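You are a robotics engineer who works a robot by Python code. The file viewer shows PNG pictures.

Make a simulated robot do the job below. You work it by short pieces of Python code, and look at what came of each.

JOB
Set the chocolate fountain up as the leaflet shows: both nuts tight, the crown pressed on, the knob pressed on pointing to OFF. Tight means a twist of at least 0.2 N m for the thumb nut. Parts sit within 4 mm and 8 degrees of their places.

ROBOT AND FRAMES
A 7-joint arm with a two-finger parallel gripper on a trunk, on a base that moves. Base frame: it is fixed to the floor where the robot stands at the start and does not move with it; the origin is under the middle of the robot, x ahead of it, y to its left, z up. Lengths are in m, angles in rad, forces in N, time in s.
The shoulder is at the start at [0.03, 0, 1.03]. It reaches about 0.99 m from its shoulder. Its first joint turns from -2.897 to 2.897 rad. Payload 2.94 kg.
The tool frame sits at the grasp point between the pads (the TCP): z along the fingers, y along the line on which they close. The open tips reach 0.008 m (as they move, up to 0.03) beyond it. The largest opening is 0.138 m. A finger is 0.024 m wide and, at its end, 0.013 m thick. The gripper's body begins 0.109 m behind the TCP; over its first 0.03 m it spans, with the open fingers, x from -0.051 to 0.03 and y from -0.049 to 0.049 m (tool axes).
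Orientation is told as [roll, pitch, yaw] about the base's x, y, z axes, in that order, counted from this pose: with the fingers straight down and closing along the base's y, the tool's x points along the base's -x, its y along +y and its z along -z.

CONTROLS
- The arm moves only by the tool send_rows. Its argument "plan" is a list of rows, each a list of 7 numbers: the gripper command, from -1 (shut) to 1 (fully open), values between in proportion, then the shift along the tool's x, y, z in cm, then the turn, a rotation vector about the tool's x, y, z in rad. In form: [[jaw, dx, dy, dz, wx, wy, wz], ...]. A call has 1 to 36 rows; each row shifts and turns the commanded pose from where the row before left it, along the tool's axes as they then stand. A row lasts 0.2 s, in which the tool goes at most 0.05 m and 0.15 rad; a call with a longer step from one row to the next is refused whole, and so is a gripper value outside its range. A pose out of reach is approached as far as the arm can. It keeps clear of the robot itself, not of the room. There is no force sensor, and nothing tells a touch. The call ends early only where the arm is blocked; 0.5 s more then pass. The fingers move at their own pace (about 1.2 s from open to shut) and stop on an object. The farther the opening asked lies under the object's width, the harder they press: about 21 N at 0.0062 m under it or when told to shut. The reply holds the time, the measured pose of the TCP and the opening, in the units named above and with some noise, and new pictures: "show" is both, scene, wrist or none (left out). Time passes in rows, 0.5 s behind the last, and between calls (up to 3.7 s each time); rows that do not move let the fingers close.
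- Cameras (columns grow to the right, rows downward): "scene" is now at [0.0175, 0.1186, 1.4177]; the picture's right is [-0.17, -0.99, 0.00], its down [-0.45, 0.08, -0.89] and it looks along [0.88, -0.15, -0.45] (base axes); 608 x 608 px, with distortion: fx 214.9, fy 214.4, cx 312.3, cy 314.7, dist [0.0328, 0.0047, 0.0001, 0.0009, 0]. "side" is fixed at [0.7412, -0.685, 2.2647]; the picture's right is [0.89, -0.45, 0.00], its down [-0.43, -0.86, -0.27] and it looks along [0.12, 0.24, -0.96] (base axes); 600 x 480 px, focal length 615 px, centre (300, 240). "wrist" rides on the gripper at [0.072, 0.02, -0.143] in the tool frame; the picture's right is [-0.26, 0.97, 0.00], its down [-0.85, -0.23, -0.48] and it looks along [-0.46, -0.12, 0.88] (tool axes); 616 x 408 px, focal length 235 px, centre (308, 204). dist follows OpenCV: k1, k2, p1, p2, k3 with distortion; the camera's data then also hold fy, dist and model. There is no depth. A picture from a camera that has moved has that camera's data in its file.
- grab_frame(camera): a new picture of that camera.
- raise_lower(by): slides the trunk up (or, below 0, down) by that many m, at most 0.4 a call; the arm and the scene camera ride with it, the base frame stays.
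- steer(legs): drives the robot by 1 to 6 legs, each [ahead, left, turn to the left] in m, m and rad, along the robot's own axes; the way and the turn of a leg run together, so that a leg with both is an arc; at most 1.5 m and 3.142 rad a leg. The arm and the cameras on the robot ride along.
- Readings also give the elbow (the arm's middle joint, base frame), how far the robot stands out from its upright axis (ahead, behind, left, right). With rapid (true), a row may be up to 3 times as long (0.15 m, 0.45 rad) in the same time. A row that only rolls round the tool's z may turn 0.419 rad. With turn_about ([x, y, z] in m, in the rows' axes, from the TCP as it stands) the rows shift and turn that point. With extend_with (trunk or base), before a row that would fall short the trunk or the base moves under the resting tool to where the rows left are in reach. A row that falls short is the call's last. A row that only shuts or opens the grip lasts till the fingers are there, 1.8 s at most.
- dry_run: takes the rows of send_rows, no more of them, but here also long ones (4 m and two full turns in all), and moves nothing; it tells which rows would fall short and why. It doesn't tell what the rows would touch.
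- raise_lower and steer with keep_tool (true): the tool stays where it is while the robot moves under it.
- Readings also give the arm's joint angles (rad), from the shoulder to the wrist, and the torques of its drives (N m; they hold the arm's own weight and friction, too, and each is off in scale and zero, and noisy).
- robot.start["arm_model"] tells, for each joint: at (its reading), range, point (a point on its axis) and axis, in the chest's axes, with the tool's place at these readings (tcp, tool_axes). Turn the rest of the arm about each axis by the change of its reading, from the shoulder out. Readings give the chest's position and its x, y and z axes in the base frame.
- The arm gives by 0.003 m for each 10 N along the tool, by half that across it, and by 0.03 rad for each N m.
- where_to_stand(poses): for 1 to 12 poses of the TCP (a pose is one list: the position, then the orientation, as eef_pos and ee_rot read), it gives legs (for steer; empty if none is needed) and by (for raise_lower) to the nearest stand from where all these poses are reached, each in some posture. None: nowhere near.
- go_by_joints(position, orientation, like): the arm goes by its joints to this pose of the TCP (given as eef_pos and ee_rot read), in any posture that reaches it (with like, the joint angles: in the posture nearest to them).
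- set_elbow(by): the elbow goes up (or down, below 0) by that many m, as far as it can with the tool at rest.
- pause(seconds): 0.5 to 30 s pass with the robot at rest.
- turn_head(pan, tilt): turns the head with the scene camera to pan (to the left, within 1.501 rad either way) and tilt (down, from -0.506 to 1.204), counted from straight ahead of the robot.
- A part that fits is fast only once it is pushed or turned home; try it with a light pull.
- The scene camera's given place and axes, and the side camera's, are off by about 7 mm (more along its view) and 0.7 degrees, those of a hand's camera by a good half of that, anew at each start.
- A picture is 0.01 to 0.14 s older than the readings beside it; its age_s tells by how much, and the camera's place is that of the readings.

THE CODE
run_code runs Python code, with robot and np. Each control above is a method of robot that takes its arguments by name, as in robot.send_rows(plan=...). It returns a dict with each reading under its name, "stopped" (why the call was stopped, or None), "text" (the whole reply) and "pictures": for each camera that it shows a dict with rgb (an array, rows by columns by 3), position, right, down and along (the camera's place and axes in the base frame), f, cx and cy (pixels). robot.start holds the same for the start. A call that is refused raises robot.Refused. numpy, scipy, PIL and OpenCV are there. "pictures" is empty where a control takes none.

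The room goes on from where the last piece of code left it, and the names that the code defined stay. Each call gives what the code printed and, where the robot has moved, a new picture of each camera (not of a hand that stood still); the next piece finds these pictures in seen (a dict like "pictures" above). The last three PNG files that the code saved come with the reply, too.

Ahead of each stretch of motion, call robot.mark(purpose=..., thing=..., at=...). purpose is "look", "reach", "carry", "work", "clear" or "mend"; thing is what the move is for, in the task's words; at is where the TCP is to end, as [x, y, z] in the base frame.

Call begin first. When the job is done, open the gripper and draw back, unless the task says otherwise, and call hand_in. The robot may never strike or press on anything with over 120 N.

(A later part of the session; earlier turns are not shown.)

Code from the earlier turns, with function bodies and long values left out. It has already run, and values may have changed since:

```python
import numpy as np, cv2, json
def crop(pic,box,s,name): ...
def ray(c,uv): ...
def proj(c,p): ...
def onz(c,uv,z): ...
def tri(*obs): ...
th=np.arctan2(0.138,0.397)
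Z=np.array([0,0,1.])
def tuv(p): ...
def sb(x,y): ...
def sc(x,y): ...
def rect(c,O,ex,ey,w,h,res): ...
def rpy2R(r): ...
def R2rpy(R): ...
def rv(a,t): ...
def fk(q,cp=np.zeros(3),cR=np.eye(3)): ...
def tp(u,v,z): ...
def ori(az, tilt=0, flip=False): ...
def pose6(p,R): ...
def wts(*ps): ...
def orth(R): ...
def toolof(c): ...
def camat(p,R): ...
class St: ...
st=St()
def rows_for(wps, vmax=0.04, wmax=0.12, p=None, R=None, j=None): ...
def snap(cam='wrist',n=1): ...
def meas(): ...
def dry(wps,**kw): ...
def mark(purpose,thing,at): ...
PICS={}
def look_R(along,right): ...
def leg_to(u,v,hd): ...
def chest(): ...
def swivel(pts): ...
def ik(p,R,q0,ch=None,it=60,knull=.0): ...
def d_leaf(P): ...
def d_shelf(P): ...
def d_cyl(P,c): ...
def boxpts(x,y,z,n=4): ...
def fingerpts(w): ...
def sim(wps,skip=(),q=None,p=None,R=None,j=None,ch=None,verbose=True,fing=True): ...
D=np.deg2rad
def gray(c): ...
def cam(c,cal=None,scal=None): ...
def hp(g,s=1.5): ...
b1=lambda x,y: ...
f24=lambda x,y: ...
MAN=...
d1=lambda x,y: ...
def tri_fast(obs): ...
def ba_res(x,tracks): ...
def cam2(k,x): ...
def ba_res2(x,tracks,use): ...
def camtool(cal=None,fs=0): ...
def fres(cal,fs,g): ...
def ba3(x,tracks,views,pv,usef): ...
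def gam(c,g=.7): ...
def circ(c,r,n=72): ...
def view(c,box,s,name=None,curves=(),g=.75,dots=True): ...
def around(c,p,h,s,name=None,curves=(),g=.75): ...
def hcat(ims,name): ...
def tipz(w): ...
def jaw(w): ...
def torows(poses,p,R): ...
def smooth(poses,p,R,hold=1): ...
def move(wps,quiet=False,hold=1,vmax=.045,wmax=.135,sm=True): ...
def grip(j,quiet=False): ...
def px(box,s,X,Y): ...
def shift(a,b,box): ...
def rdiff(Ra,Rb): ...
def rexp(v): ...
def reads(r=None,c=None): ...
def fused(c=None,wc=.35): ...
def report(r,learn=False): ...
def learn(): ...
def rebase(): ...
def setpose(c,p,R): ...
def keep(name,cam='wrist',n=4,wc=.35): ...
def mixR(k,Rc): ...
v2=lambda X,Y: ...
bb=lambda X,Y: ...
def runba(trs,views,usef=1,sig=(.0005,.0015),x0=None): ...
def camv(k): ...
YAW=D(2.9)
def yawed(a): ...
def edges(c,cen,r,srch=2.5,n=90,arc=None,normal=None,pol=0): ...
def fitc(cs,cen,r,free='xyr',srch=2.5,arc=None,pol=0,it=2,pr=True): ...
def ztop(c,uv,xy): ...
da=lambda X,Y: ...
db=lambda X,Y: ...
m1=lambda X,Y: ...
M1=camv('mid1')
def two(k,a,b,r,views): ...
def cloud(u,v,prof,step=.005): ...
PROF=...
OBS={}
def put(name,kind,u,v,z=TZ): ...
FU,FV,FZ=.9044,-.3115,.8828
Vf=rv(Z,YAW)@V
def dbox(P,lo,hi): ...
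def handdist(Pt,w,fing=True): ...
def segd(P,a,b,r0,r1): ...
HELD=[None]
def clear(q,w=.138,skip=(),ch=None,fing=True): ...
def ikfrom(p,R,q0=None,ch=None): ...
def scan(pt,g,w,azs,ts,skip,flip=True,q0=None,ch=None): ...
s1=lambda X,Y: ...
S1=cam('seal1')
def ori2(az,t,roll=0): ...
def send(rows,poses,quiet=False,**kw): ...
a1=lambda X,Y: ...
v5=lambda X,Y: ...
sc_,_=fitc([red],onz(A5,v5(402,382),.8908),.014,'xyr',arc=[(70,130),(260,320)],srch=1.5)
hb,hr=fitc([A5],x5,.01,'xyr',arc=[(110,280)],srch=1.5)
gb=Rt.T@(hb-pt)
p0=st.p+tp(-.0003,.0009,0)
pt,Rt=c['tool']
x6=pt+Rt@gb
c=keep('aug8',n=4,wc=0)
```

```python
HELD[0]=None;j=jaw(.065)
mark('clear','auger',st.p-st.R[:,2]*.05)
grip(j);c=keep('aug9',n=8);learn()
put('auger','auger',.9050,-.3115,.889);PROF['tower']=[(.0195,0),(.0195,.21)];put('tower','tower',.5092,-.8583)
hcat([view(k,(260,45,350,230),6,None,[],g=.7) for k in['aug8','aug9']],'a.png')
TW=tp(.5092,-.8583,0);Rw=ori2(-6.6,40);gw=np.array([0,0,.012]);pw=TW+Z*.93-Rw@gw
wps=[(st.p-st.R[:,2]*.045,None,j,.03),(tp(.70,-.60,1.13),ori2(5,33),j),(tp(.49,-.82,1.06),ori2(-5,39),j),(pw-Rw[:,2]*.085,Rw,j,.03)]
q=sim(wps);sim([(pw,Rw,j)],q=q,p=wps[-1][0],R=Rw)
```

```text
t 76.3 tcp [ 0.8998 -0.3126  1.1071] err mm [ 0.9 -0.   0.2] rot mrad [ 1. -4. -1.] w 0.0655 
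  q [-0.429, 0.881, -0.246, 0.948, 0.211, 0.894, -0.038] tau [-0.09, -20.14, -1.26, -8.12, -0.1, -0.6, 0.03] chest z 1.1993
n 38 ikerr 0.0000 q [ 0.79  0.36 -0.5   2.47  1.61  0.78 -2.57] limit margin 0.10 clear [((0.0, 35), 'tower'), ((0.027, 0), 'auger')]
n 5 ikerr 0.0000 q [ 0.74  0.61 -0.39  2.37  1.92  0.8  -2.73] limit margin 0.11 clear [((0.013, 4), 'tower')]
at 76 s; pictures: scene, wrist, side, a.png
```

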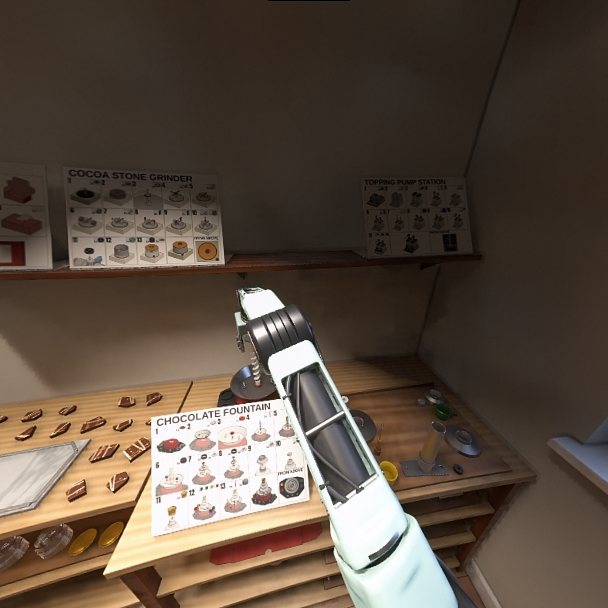

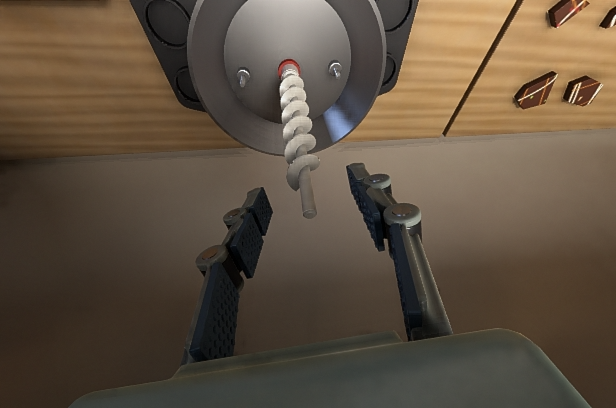

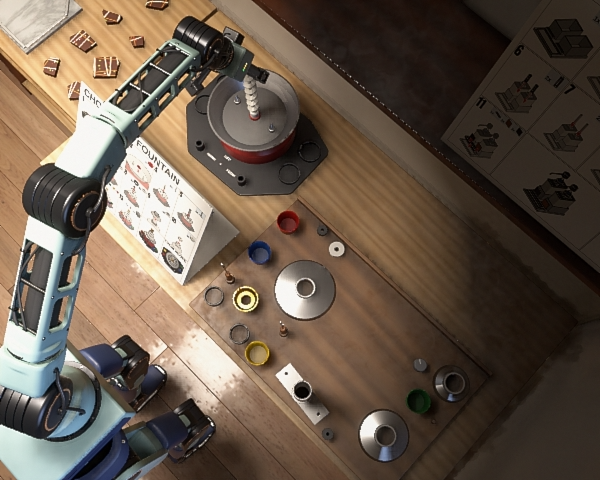

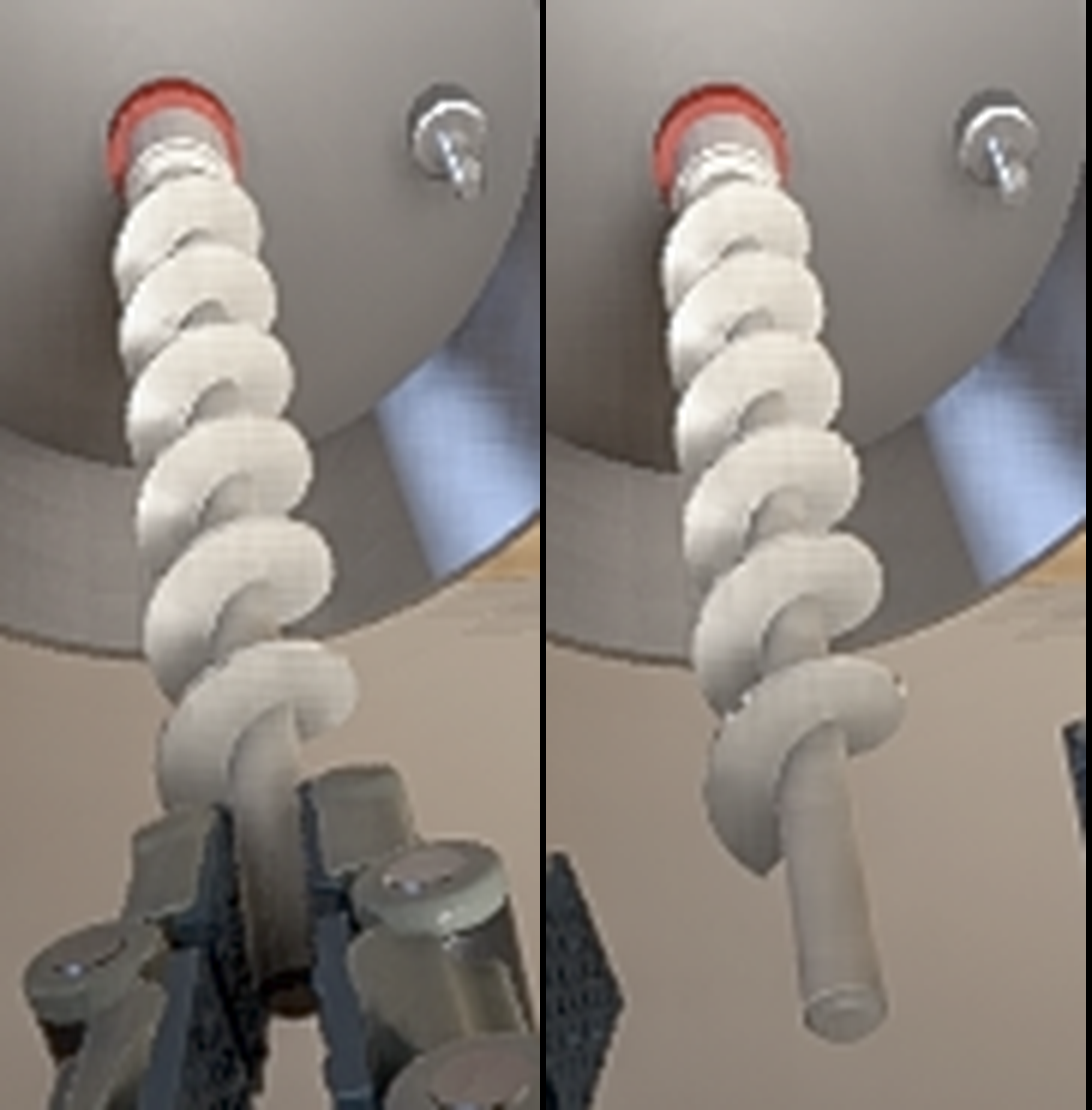

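```python
def towerpath(az,t=40,zg=.93):
    Rw=ori2(az,t);pw=TW+Z*zg-Rw@gw;a=rv(Z,th+D(az))[:,0]
    ph=pw-a*.06+Z*.04
    return Rw,pw,[(st.p-st.R[:,2]*.045,None,j,.03),(tp(.70,-.60,1.14),ori2((az+15)/2,33),j),(ph+tp(.01,.05,.115),ori2(az+2,t-1),j),(ph+Z*.03,Rw,j),(ph,Rw,j,.03)]
for az in[-45,-30,-20,-6.6,10,25]:
    Rw,pw,wps=towerpath(az);print(az);q=sim(wps+[(pw,Rw,j)]);print(dry(wps+[(pw,Rw,j)]))
```

```text
-45
n 44 ikerr 0.1224 q [-1.61 -0.75 -2.3   2.53 -2.61  0.78  2.35] limit margin 0.00 clear [((-0.002, 40), 'tower'), ((0.027, 0), 'auger')]
('would fall short: row 14, 15, 16, 17, 18 (row 14: joint 4 at its end (1 is at the shoulder); short by 0.03 m and 0.052 rad; another posture of the arm reaches the last pose; with extend_with the robot looks for a place from which the rows are in reach)', 20)
-30
n 44 ikerr 0.1027 q [-1.69 -0.62 -2.57  2.51 -0.03 -0.53 -0.51] limit margin 0.00 clear [((-0.007, 39), 'tower'), ((0.027, 0), 'auger')]
('would fall short: row 14, 15, 16, 17, 18 (row 14: joint 4 at its end (1 is at the shoulder); short by 0.042 m and 0.052 rad; another posture of the arm reaches the last pose; with extend_with the robot looks for a place from which the rows are in reach)', 20)
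-20
n 45 ikerr 0.0551 q [-1.23 -0.89 -2.15  2.46  0.37 -0.42 -1.34] limit margin 0.00 clear [((0.006, 40), 'tower'), ((0.027, 0), 'auger')]
('would fall short: row 15, 16, 17, 19 (row 15: joint 4 at its end (1 is at the shoulder); short by 0.034 m and 0.035 rad; another posture of the arm reaches the last pose; with extend_with the robot looks for a place from which the rows are in reach)', 21)
-6.6
n 46 ikerr 0.0000 q [ 0.54  0.68 -0.61  2.37  1.93  0.93 -2.67] limit margin 0.04 clear [((0.013, 45), 'tower'), ((0.027, 0), 'auger')]
('every row is in reach', 21)
10
n 46 ikerr 0.0000 q [ 0.82  0.66 -0.38  2.21  1.56  0.89 -2.68] limit margin 0.20 clear [((0.013, 45), 'tower'), ((0.027, 0), 'auger')]
('every row is in reach', 21)
25
n 47 ikerr 0.0000 q [ 0.94  0.71 -0.28  2.05  1.25  0.94 -2.64] limit margin 0.33 clear [((0.013, 46), 'tower'), ((0.027, 0), 'auger')]
('every row is in reach', 21)
at 76 s; pictures: scene, wrist, side
```

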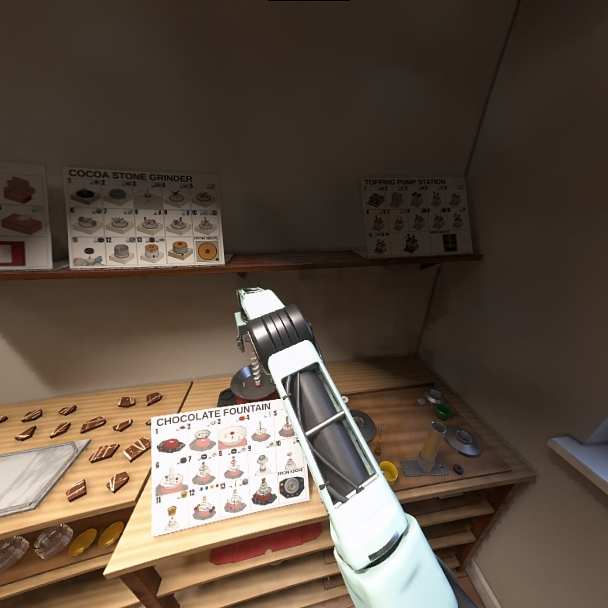

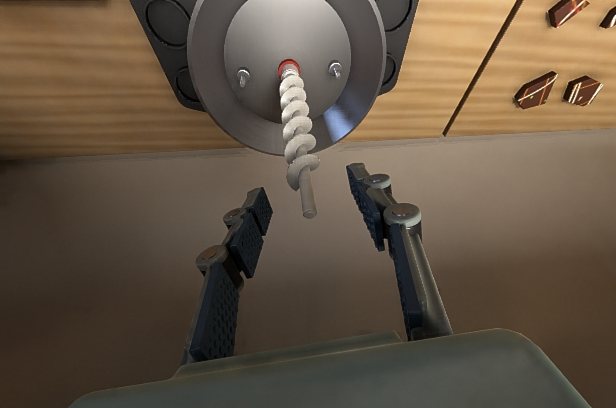

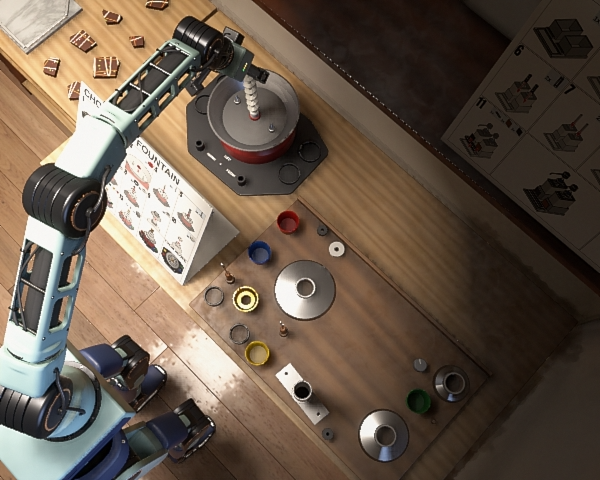

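```python
Rw,pw,wps=towerpath(10)
mark('reach','tower',pw)
move(wps);learn()
c=keep('tow1',n=8)
h1=tp(.5159,-.8006,.8165);h2=tp(.5025,-.916,.8165)
view(c,(170,0,470,300),4.3,'a.png',[circ(h1,.004,16),circ(h2,.004,16),circ(TW+Z*1.02,.019,36),circ(TW+Z*.93,.019,36)],g=.7)
```

```text
t 81.6 tcp [ 0.4433 -0.8695  0.9784] err mm [ 0.8  0.5 -0.8] rot mrad [ 0.  1. -1.] w 0.0655 
  q [0.855, 0.564, -0.518, 2.258, 1.386, 0.984, -2.648] tau [-0.62, -12.14, -1.53, -3.27, 0.33, 1.31, 0.1] chest z 1.1998
at 82 s; pictures: scene, wrist, side, a.png
```

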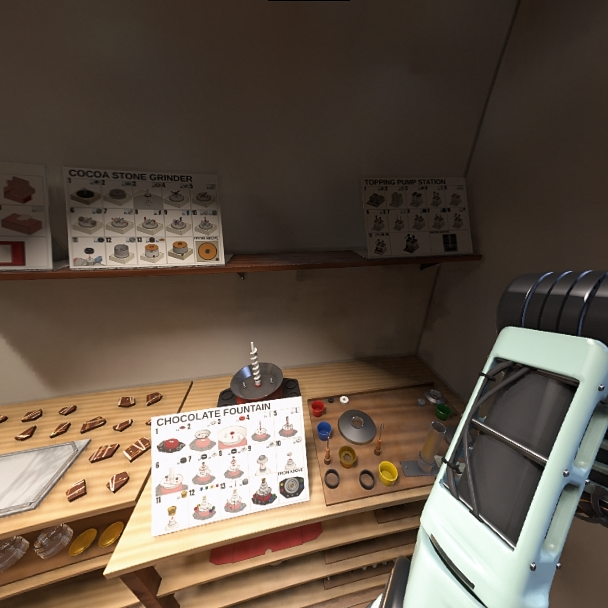

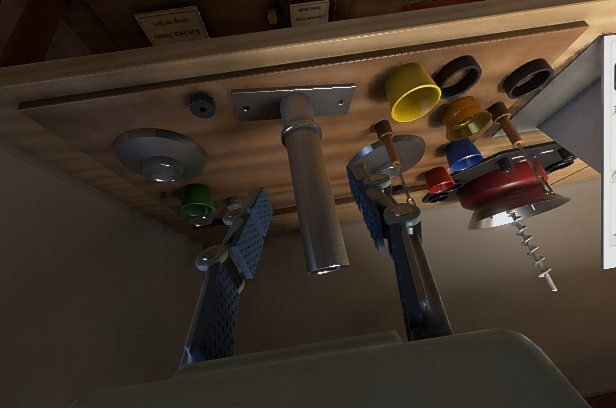

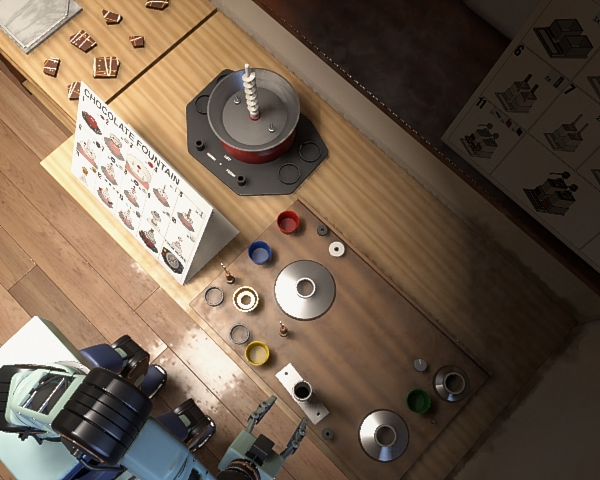

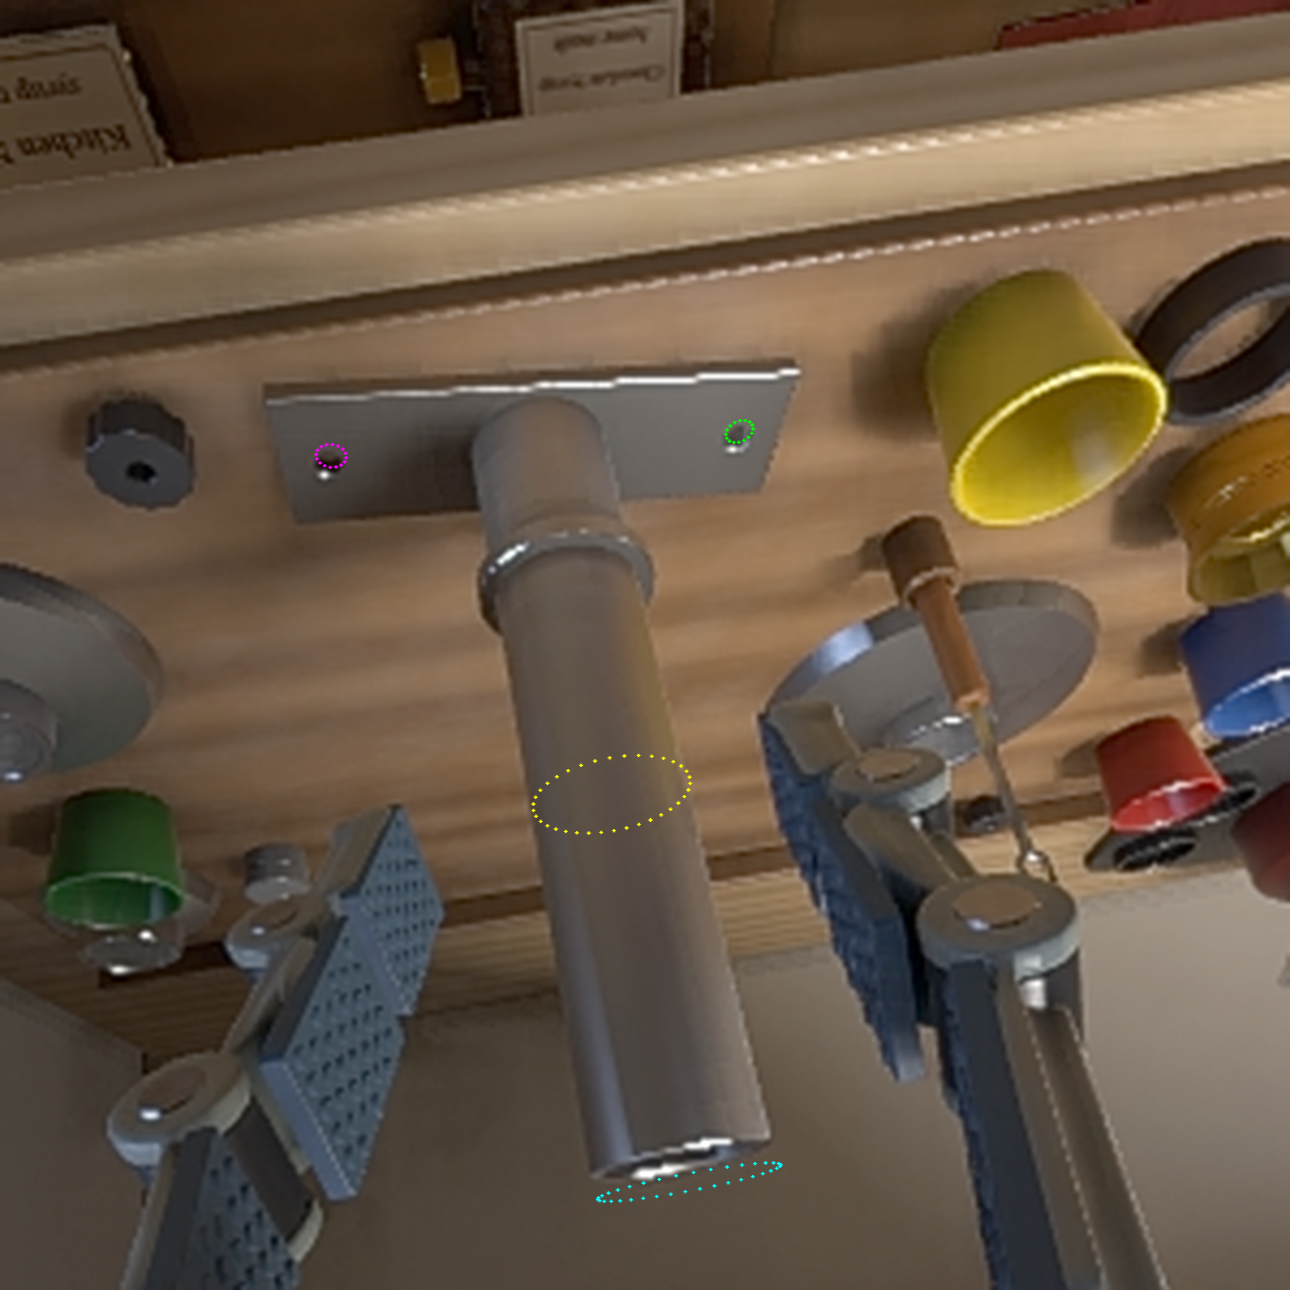

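```python
T1=cam('tow1');t1=lambda X,Y:px((170,0),4.3,X,Y)
print('top',tuv(ztop(T1,t1(680,1159),TW)),'collar',tuv(ztop(T1,t1(567,585),TW)))
print(tuv(tri_fast([(T1,t1(739,436)),(S1,(385,41)),(M1,MAN['fhole']['mid1'])])),tuv(tri_fast([(T1,t1(330,461)),(cam('bowl2'),MAN['fhole2']['bowl2'])])),'nut2',tuv(tri_fast([(T1,t1(141,471)),(cam('bowl2'),MAN['nut2']['bowl2'])])))
move([(pw-Rw[:,2]*.01,Rw,None,.025),(pw,Rw,None,.01)]);learn()
keep('tow2',n=8)
grip(-1);c=keep('tow3',n=8)
hcat([view(k,(200,30,400,200),4,None,[circ(h1,.004,16),circ(h2,.004,16)],g=.7) for k in['tow2','tow3']],'a.png')
```

```text
top [ 0.5093 -0.8592  1.015 ] collar [ 0.5093 -0.859   0.8664]
[ 0.5163 -0.8005  0.8174] [ 0.5033 -0.9166  0.8174] nut2 [ 0.4873 -0.9609  0.8279]
t 83.3 tcp [ 0.5023 -0.8587  0.9385] err mm [ 0.7  1.  -0.7] rot mrad [-1.  1. -1.] w 0.0655 
  q [0.789, 0.67, -0.412, 2.213, 1.569, 0.906, -2.681] tau [0.18, -13.46, -1.34, -3.11, 0.26, 1.35, -0.03] chest z 1.1998
t 84.4 tcp [ 0.5022 -0.8586  0.9385] err mm [ 0.5  0.9 -0.6] rot mrad [-0.  1. -2.] w 0.0373 
  q [0.789, 0.67, -0.412, 2.215, 1.571, 0.906, -2.681] tau [0.1, -12.77, -1.62, -3.59, 0.15, 1.5, 0.07] chest z 1.1998
at 84 s; pictures: scene, wrist, side, a.png
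```

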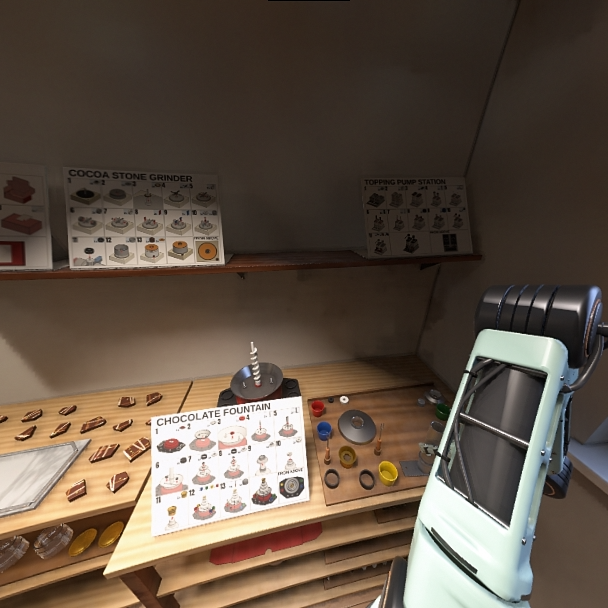

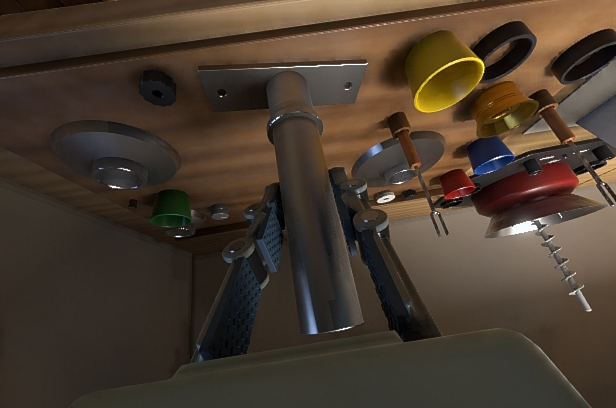

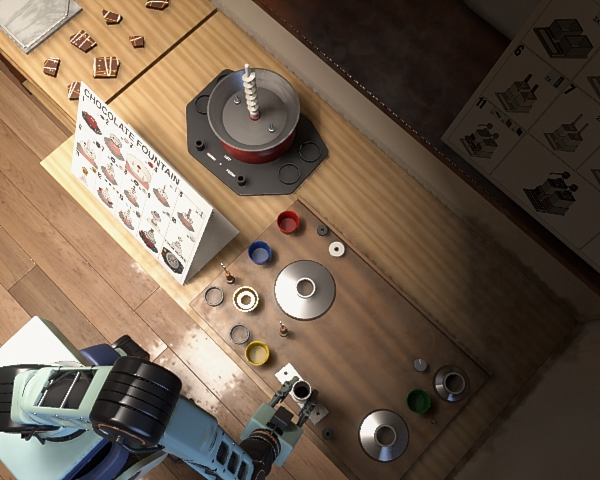

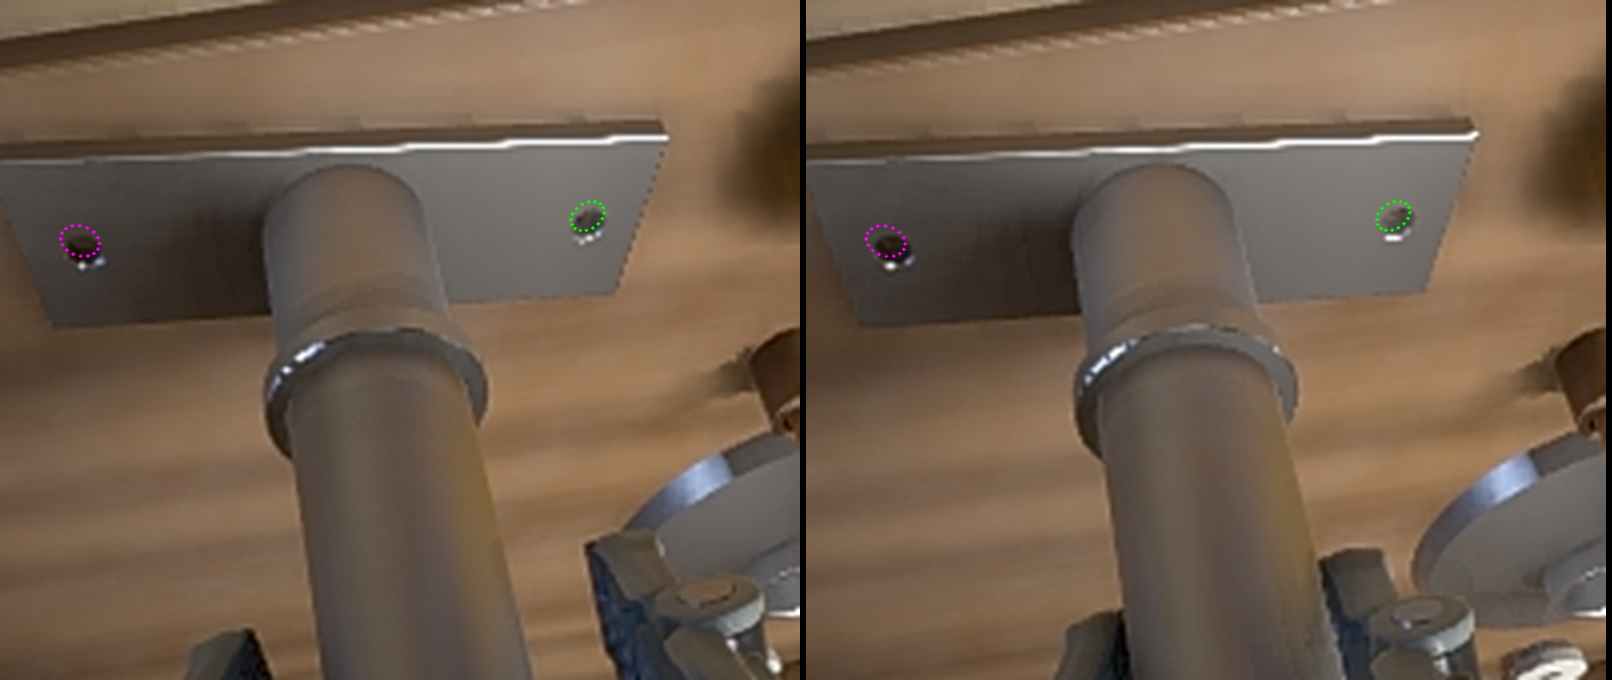

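```python
T3=cam('tow3');pt,Rt=PICS['tow3']['tool'];t3=lambda X,Y:px((200,30),4,X-806,Y)
H1=onz(T3,t3(1395,222),.8174);H2=onz(T3,t3(892,249),.8174);print(tuv(H1),tuv(H2),np.linalg.norm(H1-H2))
gH1,gH2=Rt.T@(H1-pt),Rt.T@(H2-pt);gC=(gH1+gH2)/2;up_t=Rt.T@Z;print(gC)
dd=tuv(H1-H2);ywT=-np.arctan2(dd[0],dd[1]);print(np.degrees(ywT))
A9=cam('aug9');print('auger top',tuv(ztop(A9,px((260,45),6,846-546,1018),tp(.905,-.3115,0))))
del OBS['tower']
fl=boxpts((-.02,.02),(-.075,.075),(-.007,0),5)@rv(Z,th+ywT).T
HELD[0]=np.r_[cloud(0,0,[(.0195,0),(.0195,.198)],.012),fl]@Rt+gC
AXs=tp(.9052,-.3115,0)
Rp=rv(Z,YAW-ywT)@st.R;pp=AXs+Z*(1.108+.007+.018)-Rp@gC;print(tuv(pp))
wps=[(st.p+Z*.015,None,-1,.012),(st.p+tp(.02,0,.10),None,-1),(tp(.68,-.80,1.18),yawed(D(3)),-1),(pp+tp(-.04,-.10,.005),yawed(D(8)),-1),(pp,Rp,-1,.025)]
sim(wps,j=jaw(.038));print(dry(wps))
```

```text
[ 0.5168 -0.8003  0.8174] [ 0.5039 -0.9152  0.8174] 0.11567081905225406
[ 0.0714 -0.0003  0.0984]
-6.440341150544141
auger top [ 0.9049 -0.311   1.1105]
[ 0.8971 -0.3141  1.2543]
n 46 ikerr 0.0000 q [-0.52  0.63 -0.4   1.11  0.39  0.76 -0.24] limit margin 0.34 clear [((0.015, 0), 'nut2'), ((0.022, 12), 'fork2'), ((0.023, 45), 'auger'), ((0.028, 0), 'table'), ((0.031, 2), 'yellow'), ((0.031, 45), 'shelf')]
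('every row is in reach', 23)
at 84 s; pictures: scene, wrist, side
```

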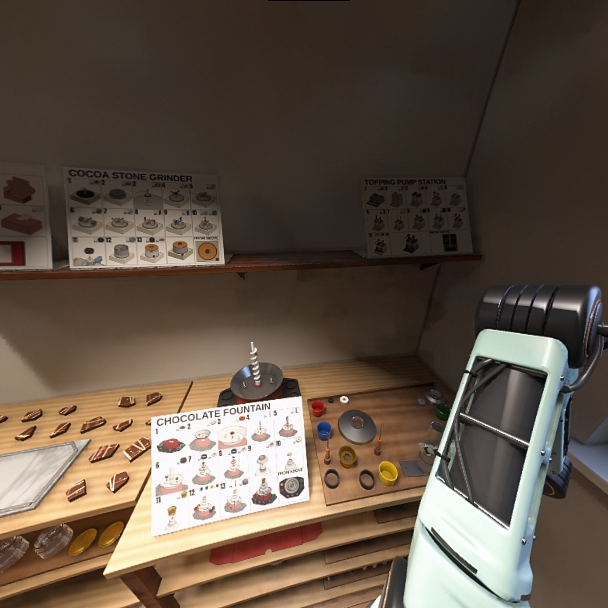

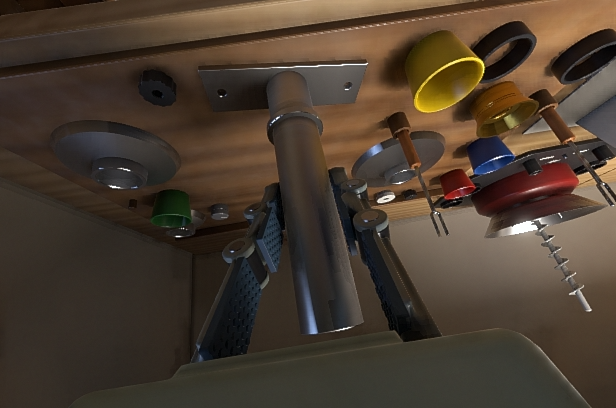

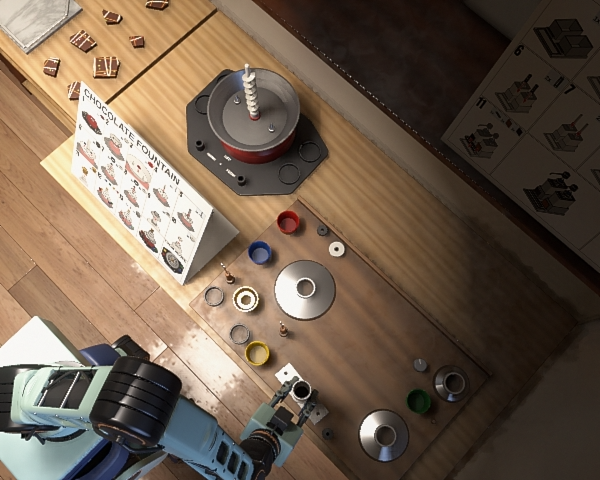

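```python
wps=[(st.p+Z*.015,None,-1,.012),(st.p+tp(.02,-.005,.12),None,-1),(tp(.66,-.82,1.19),yawed(D(3)),-1),(pp+tp(-.04,-.10,.005),yawed(D(8)),-1),(pp,Rp,-1,.025)]
sim(wps,j=jaw(.038))
mark('carry','tower',pp-Z*.234)
move(wps,vmax=.04)
c=keep('tow4',n=8,wc=.1);pt,Rt=c['tool'];print(tuv(pt+Rt@gC),tuv(Rt@up_t));print(shift(PICS['tow3'],c,(265,75,330,150)))
view(c,(190,0,390,160),6,'a.png',[circ(pt+Rt@gH1,.004,16),circ(pt+Rt@gH2,.004,16),np.array([AXs+Z*z for z in np.arange(.95,1.111,.01)])],g=.7)
```

```text
n 46 ikerr 0.0000 q [-0.51  0.63 -0.37  1.11  0.37  0.76 -0.23] limit margin 0.34 clear [((0.015, 0), 'nut2'), ((0.023, 45), 'auger'), ((0.028, 0), 'table'), ((0.031, 45), 'shelf'), ((0.032, 2), 'yellow'), ((0.034, 12), 'fork2')]
t 90.8 tcp [ 0.8987 -0.3146  1.254 ] err mm [ 1.6 -0.6 -0.3] rot mrad [ 5. -2. -6.] w 0.0373 
  q [-0.494, 0.62, -0.351, 1.115, 0.346, 0.749, -0.216] tau [-0.16, -19.1, -2.11, -9.61, -0.01, -1.3, 0.05] chest z 1.1998
[ 0.9069 -0.3115  1.1328] [-0.0032 -0.0049  1.    ]
[ 0.2769 -0.8678]
at 91 s; pictures: scene, wrist, side, a.png
```

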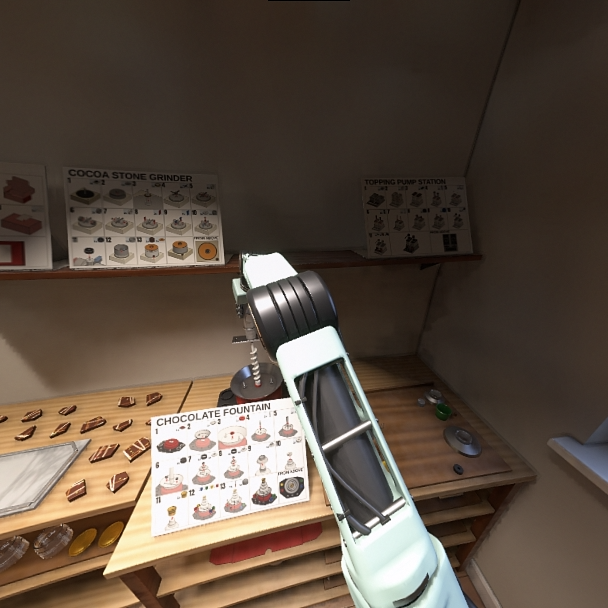

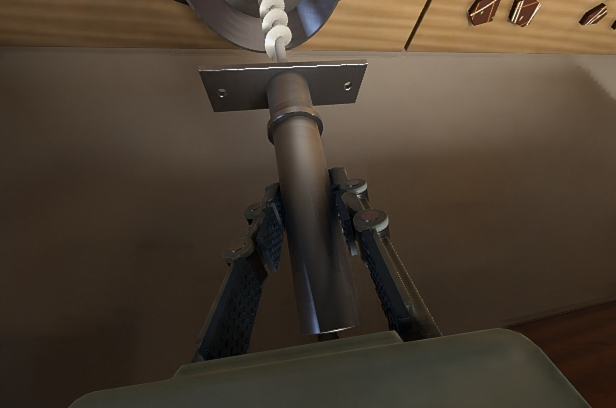

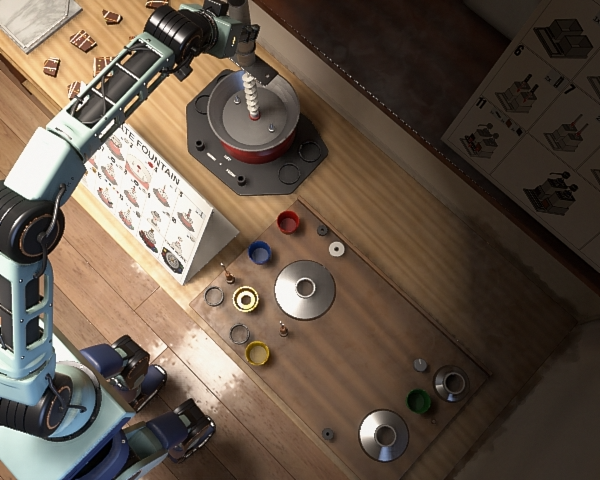

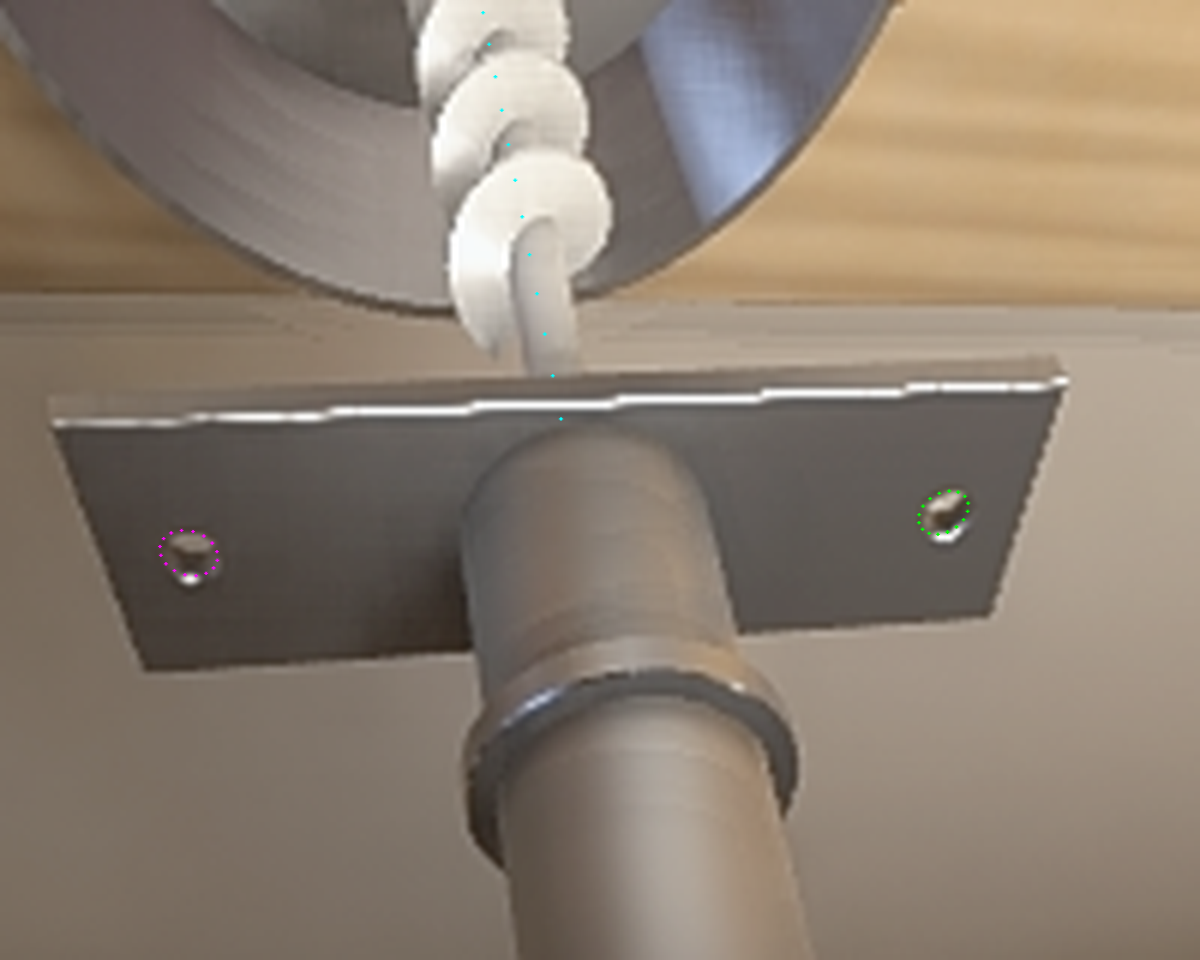

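```python
def corr(c,g,target,up=None,dyaw=0,gain=1.):
    # command that brings tool point g to target (true), levelling tool vector up
    pt,Rt=c['tool'];dR=rv(Z,dyaw)
    if up is not None: dR=dR@rexp(gain*np.cross(Rt@up,Z))
    return st.p+(target-dR@Rt@g-pt),dR@st.R
p1_,R1_=corr(c,gC,tp(.9052,-.3112,1.125),up_t,gain=.7)
move([(p1_,R1_,-1,.01),(p1_-Z*.04,R1_,-1,.015),(p1_-Z*.07,R1_,-1,.008)])
c=keep('tow5',n=6,wc=.1);pt,Rt=c['tool'];print(tuv(pt+Rt@gC),tuv(Rt@up_t))
view(c,(190,0,390,160),6,'a.png',[circ(pt+Rt@gH1,.004,16),circ(pt+Rt@gH2,.004,16),np.array([AXs+Z*z for z in np.arange(.90,1.05,.01)])],g=.7)
```

```text
t 93.2 tcp [ 0.8968 -0.3137  1.1757] err mm [ 1.1 -0.3 -0.9] rot mrad [-0. -3. -5.] w 0.0373 
  q [-0.487, 0.653, -0.304, 1.276, 0.365, 0.555, -0.26] tau [-0.47, -19.7, -1.97, -9.79, -0.06, -1.37, 0.1] chest z 1.1998
[ 0.9048 -0.3116  1.0544] [-0.0012  0.0036  1.    ]
at 93 s; pictures: scene, wrist, side, a.png
```

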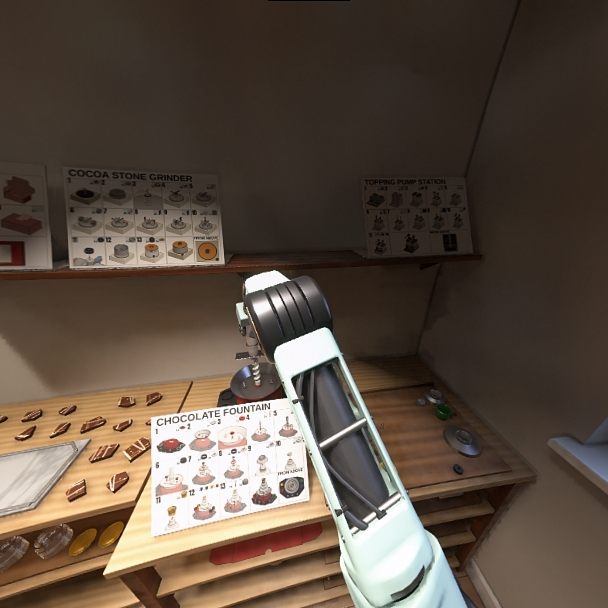

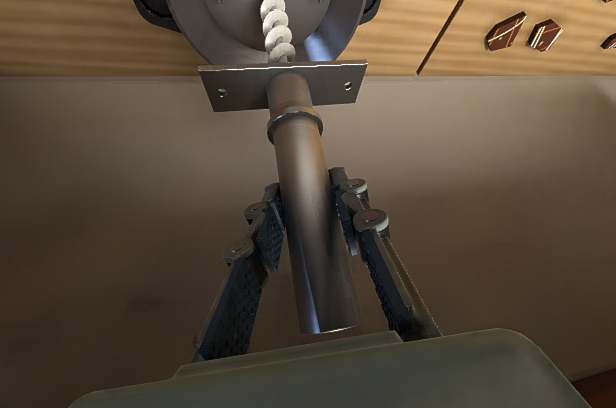

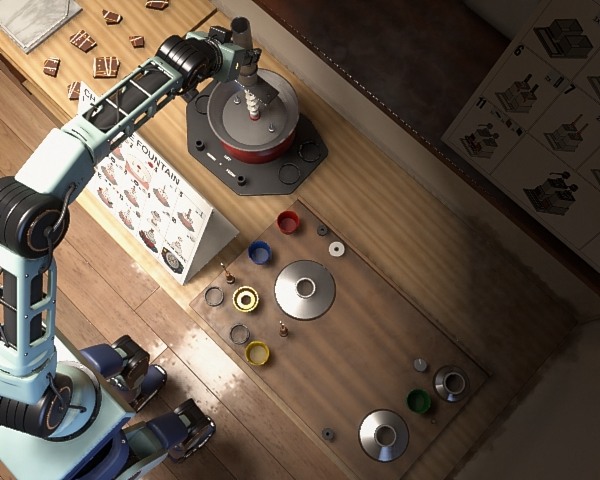

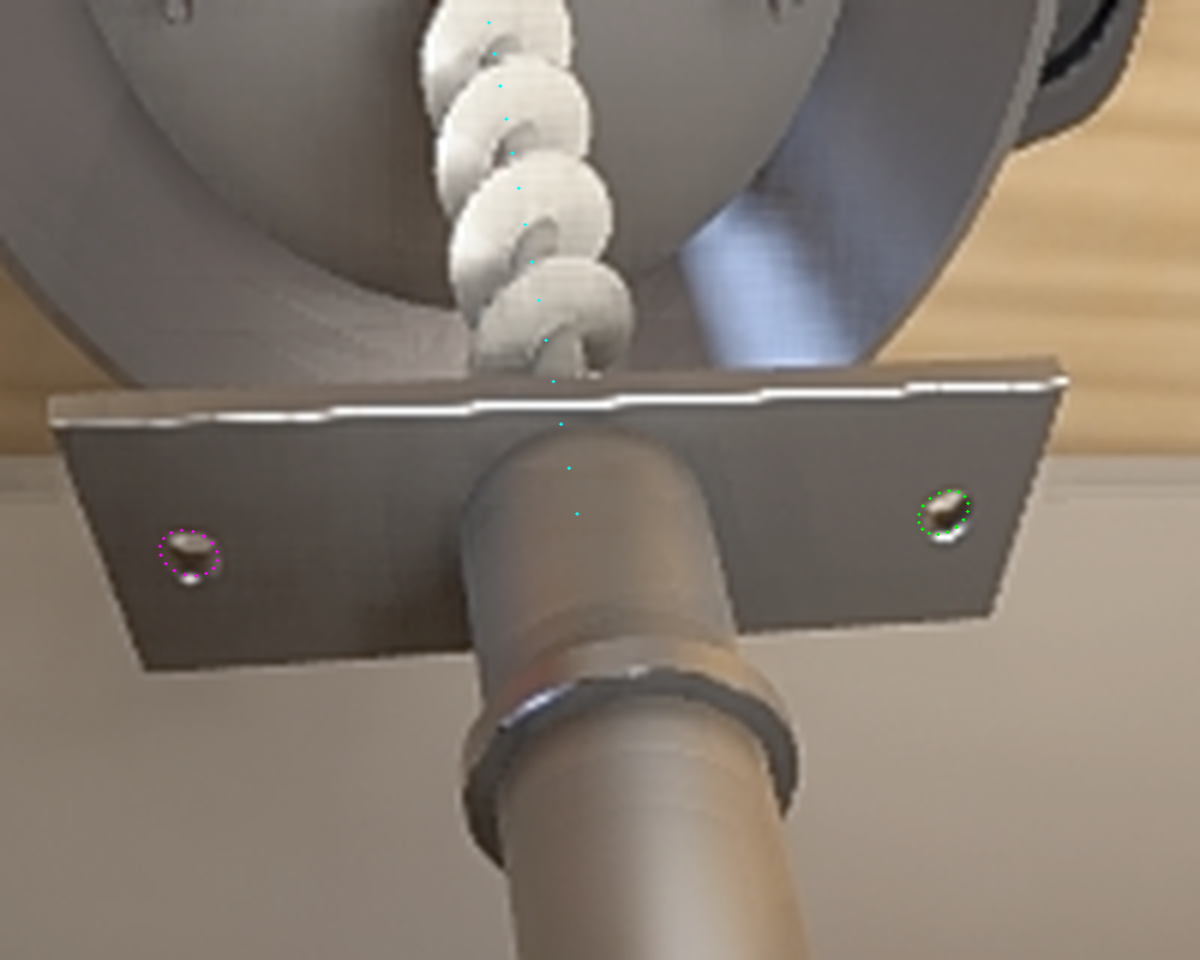

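```python
p1_=st.p+tp(0,.0005,-.098)
move([(p1_,None,-1,.022)])
c=keep('tow6',n=8,wc=.2);pt,Rt=c['tool'];print(tuv(pt+Rt@gC),tuv(Rt@up_t))
ZS=FZ+.0316;SL=AXs+Vf*.058+Z*ZS;SR=AXs-Vf*.058+Z*ZS
ims=[]
for S_,g_ in((SR,gH2),(SL,gH1)):
    h_=pt+Rt@g_;uv=np.round(proj(cam(c),S_)).astype(int);box=(uv[0]-22,uv[1]-28,uv[0]+26,uv[1]+48);print(box,tuv(h_))
    ims.append(view(c,box,15,None,[circ(h_,.004,16),circ(np.r_[h_[:2],ZS],.003,14),circ(np.r_[h_[:2],ZS-.0215],.008,24)],g=.7))
hcat(ims,'a.png')
```

```text
t 95.0 tcp [ 0.8972 -0.3143  1.0777] err mm [ 1.6 -1.5 -0.8] rot mrad [ 0. -4. -5.] w 0.0373 
  q [-0.447, 0.749, -0.227, 1.388, 0.447, 0.342, -0.363] tau [0.28, -19.8, -1.35, -8.92, 0.09, -1.38, -0.02] chest z 1.1993
[ 0.9052 -0.3119  0.9566] [-0.002   0.0029  1.    ]
(np.int64(198), np.int64(32), np.int64(246), np.int64(108)) [ 0.9079 -0.3697  0.9568]
(np.int64(316), np.int64(27), np.int64(364), np.int64(103)) [ 0.9024 -0.2541  0.9564]
at 95 s; pictures: scene, wrist, side, a.png
```

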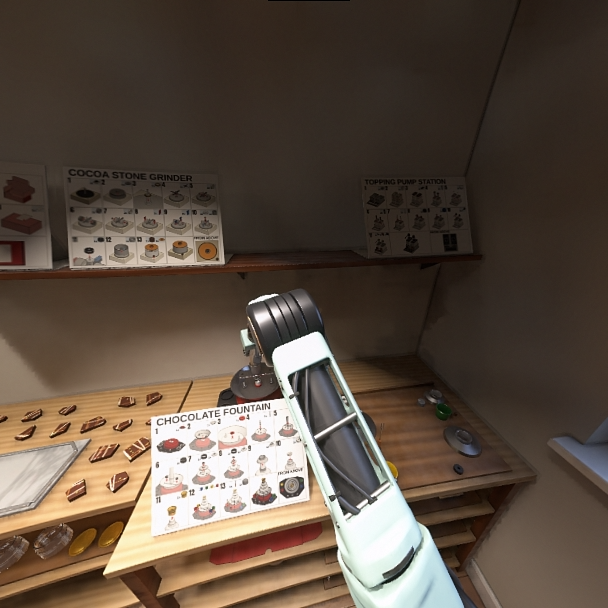

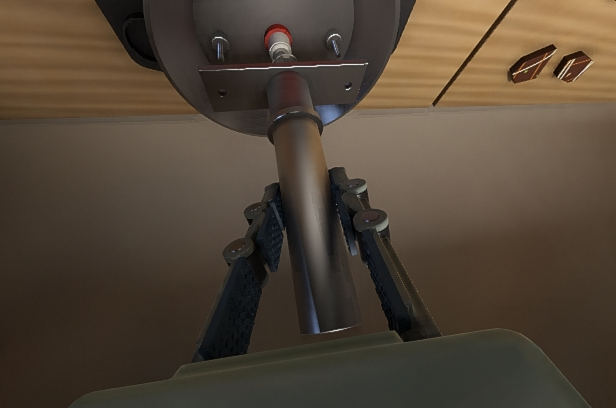

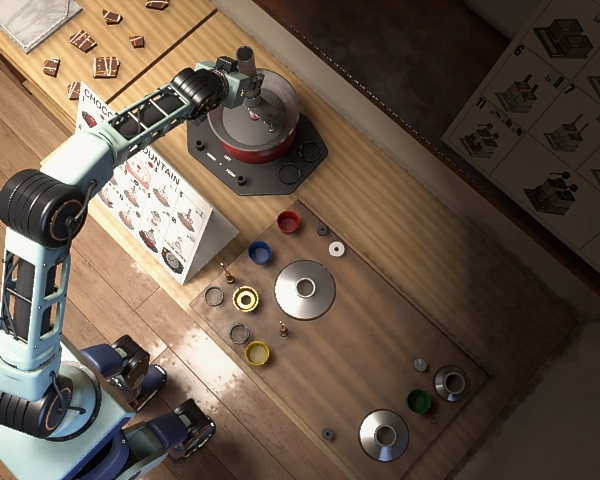

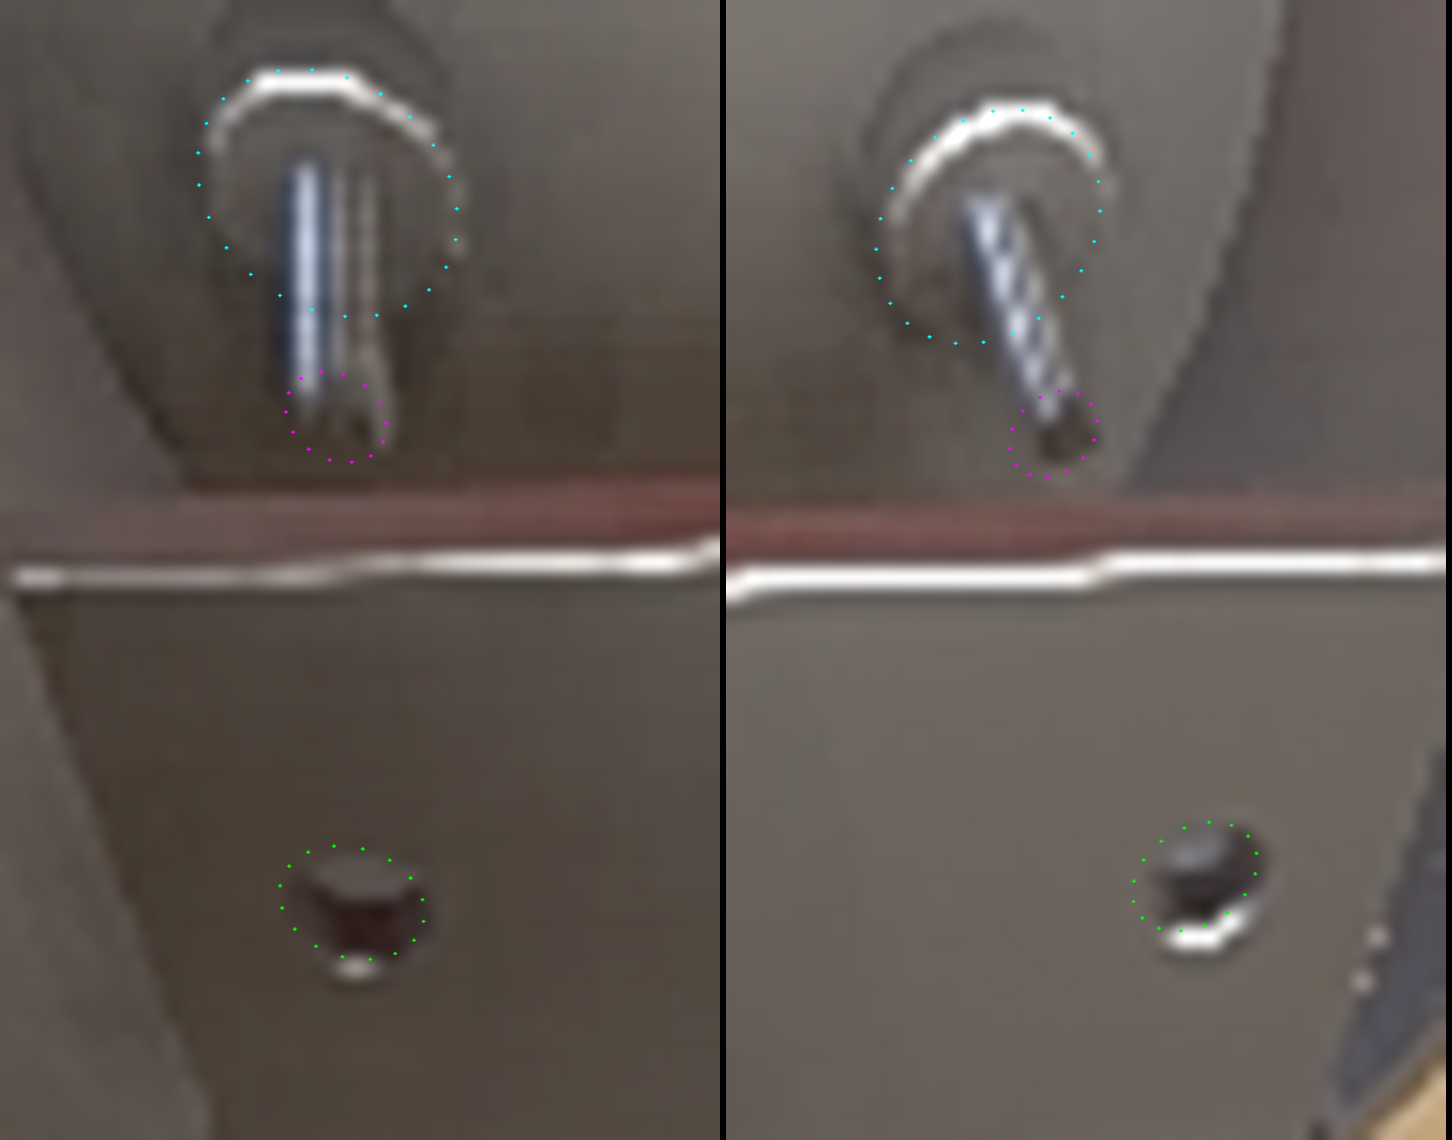

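```python
p1_=st.p+tp(-.0005,.0002,0)
move([(p1_-Z*.031,None,-1,.012),(p1_-Z*.046,None,-1,.004)])
c=keep('tow7',n=8,wc=.2);pt,Rt=c['tool'];print(tuv(pt+Rt@gC),tuv(Rt@up_t))
view(c,(190,30,390,160),7,'a.png',[circ(pt+Rt@gH1,.004,16),circ(pt+Rt@gH2,.004,16)],g=.7)
```

```text
t 97.1 tcp [ 0.8972 -0.3127  1.0309] err mm [ 2.  -0.1 -1.6] rot mrad [-0. -4. -5.] w 0.0373 
  q [-0.408, 0.81, -0.164, 1.417, 0.459, 0.244, -0.398] tau [-0.19, -20.67, -0.95, -8.37, 0.06, -1.38, 0.0] chest z 1.1993
[ 0.905  -0.3106  0.9099] [-0.0019  0.0035  1.    ]
at 97 s; pictures: scene, wrist, side, a.png
```

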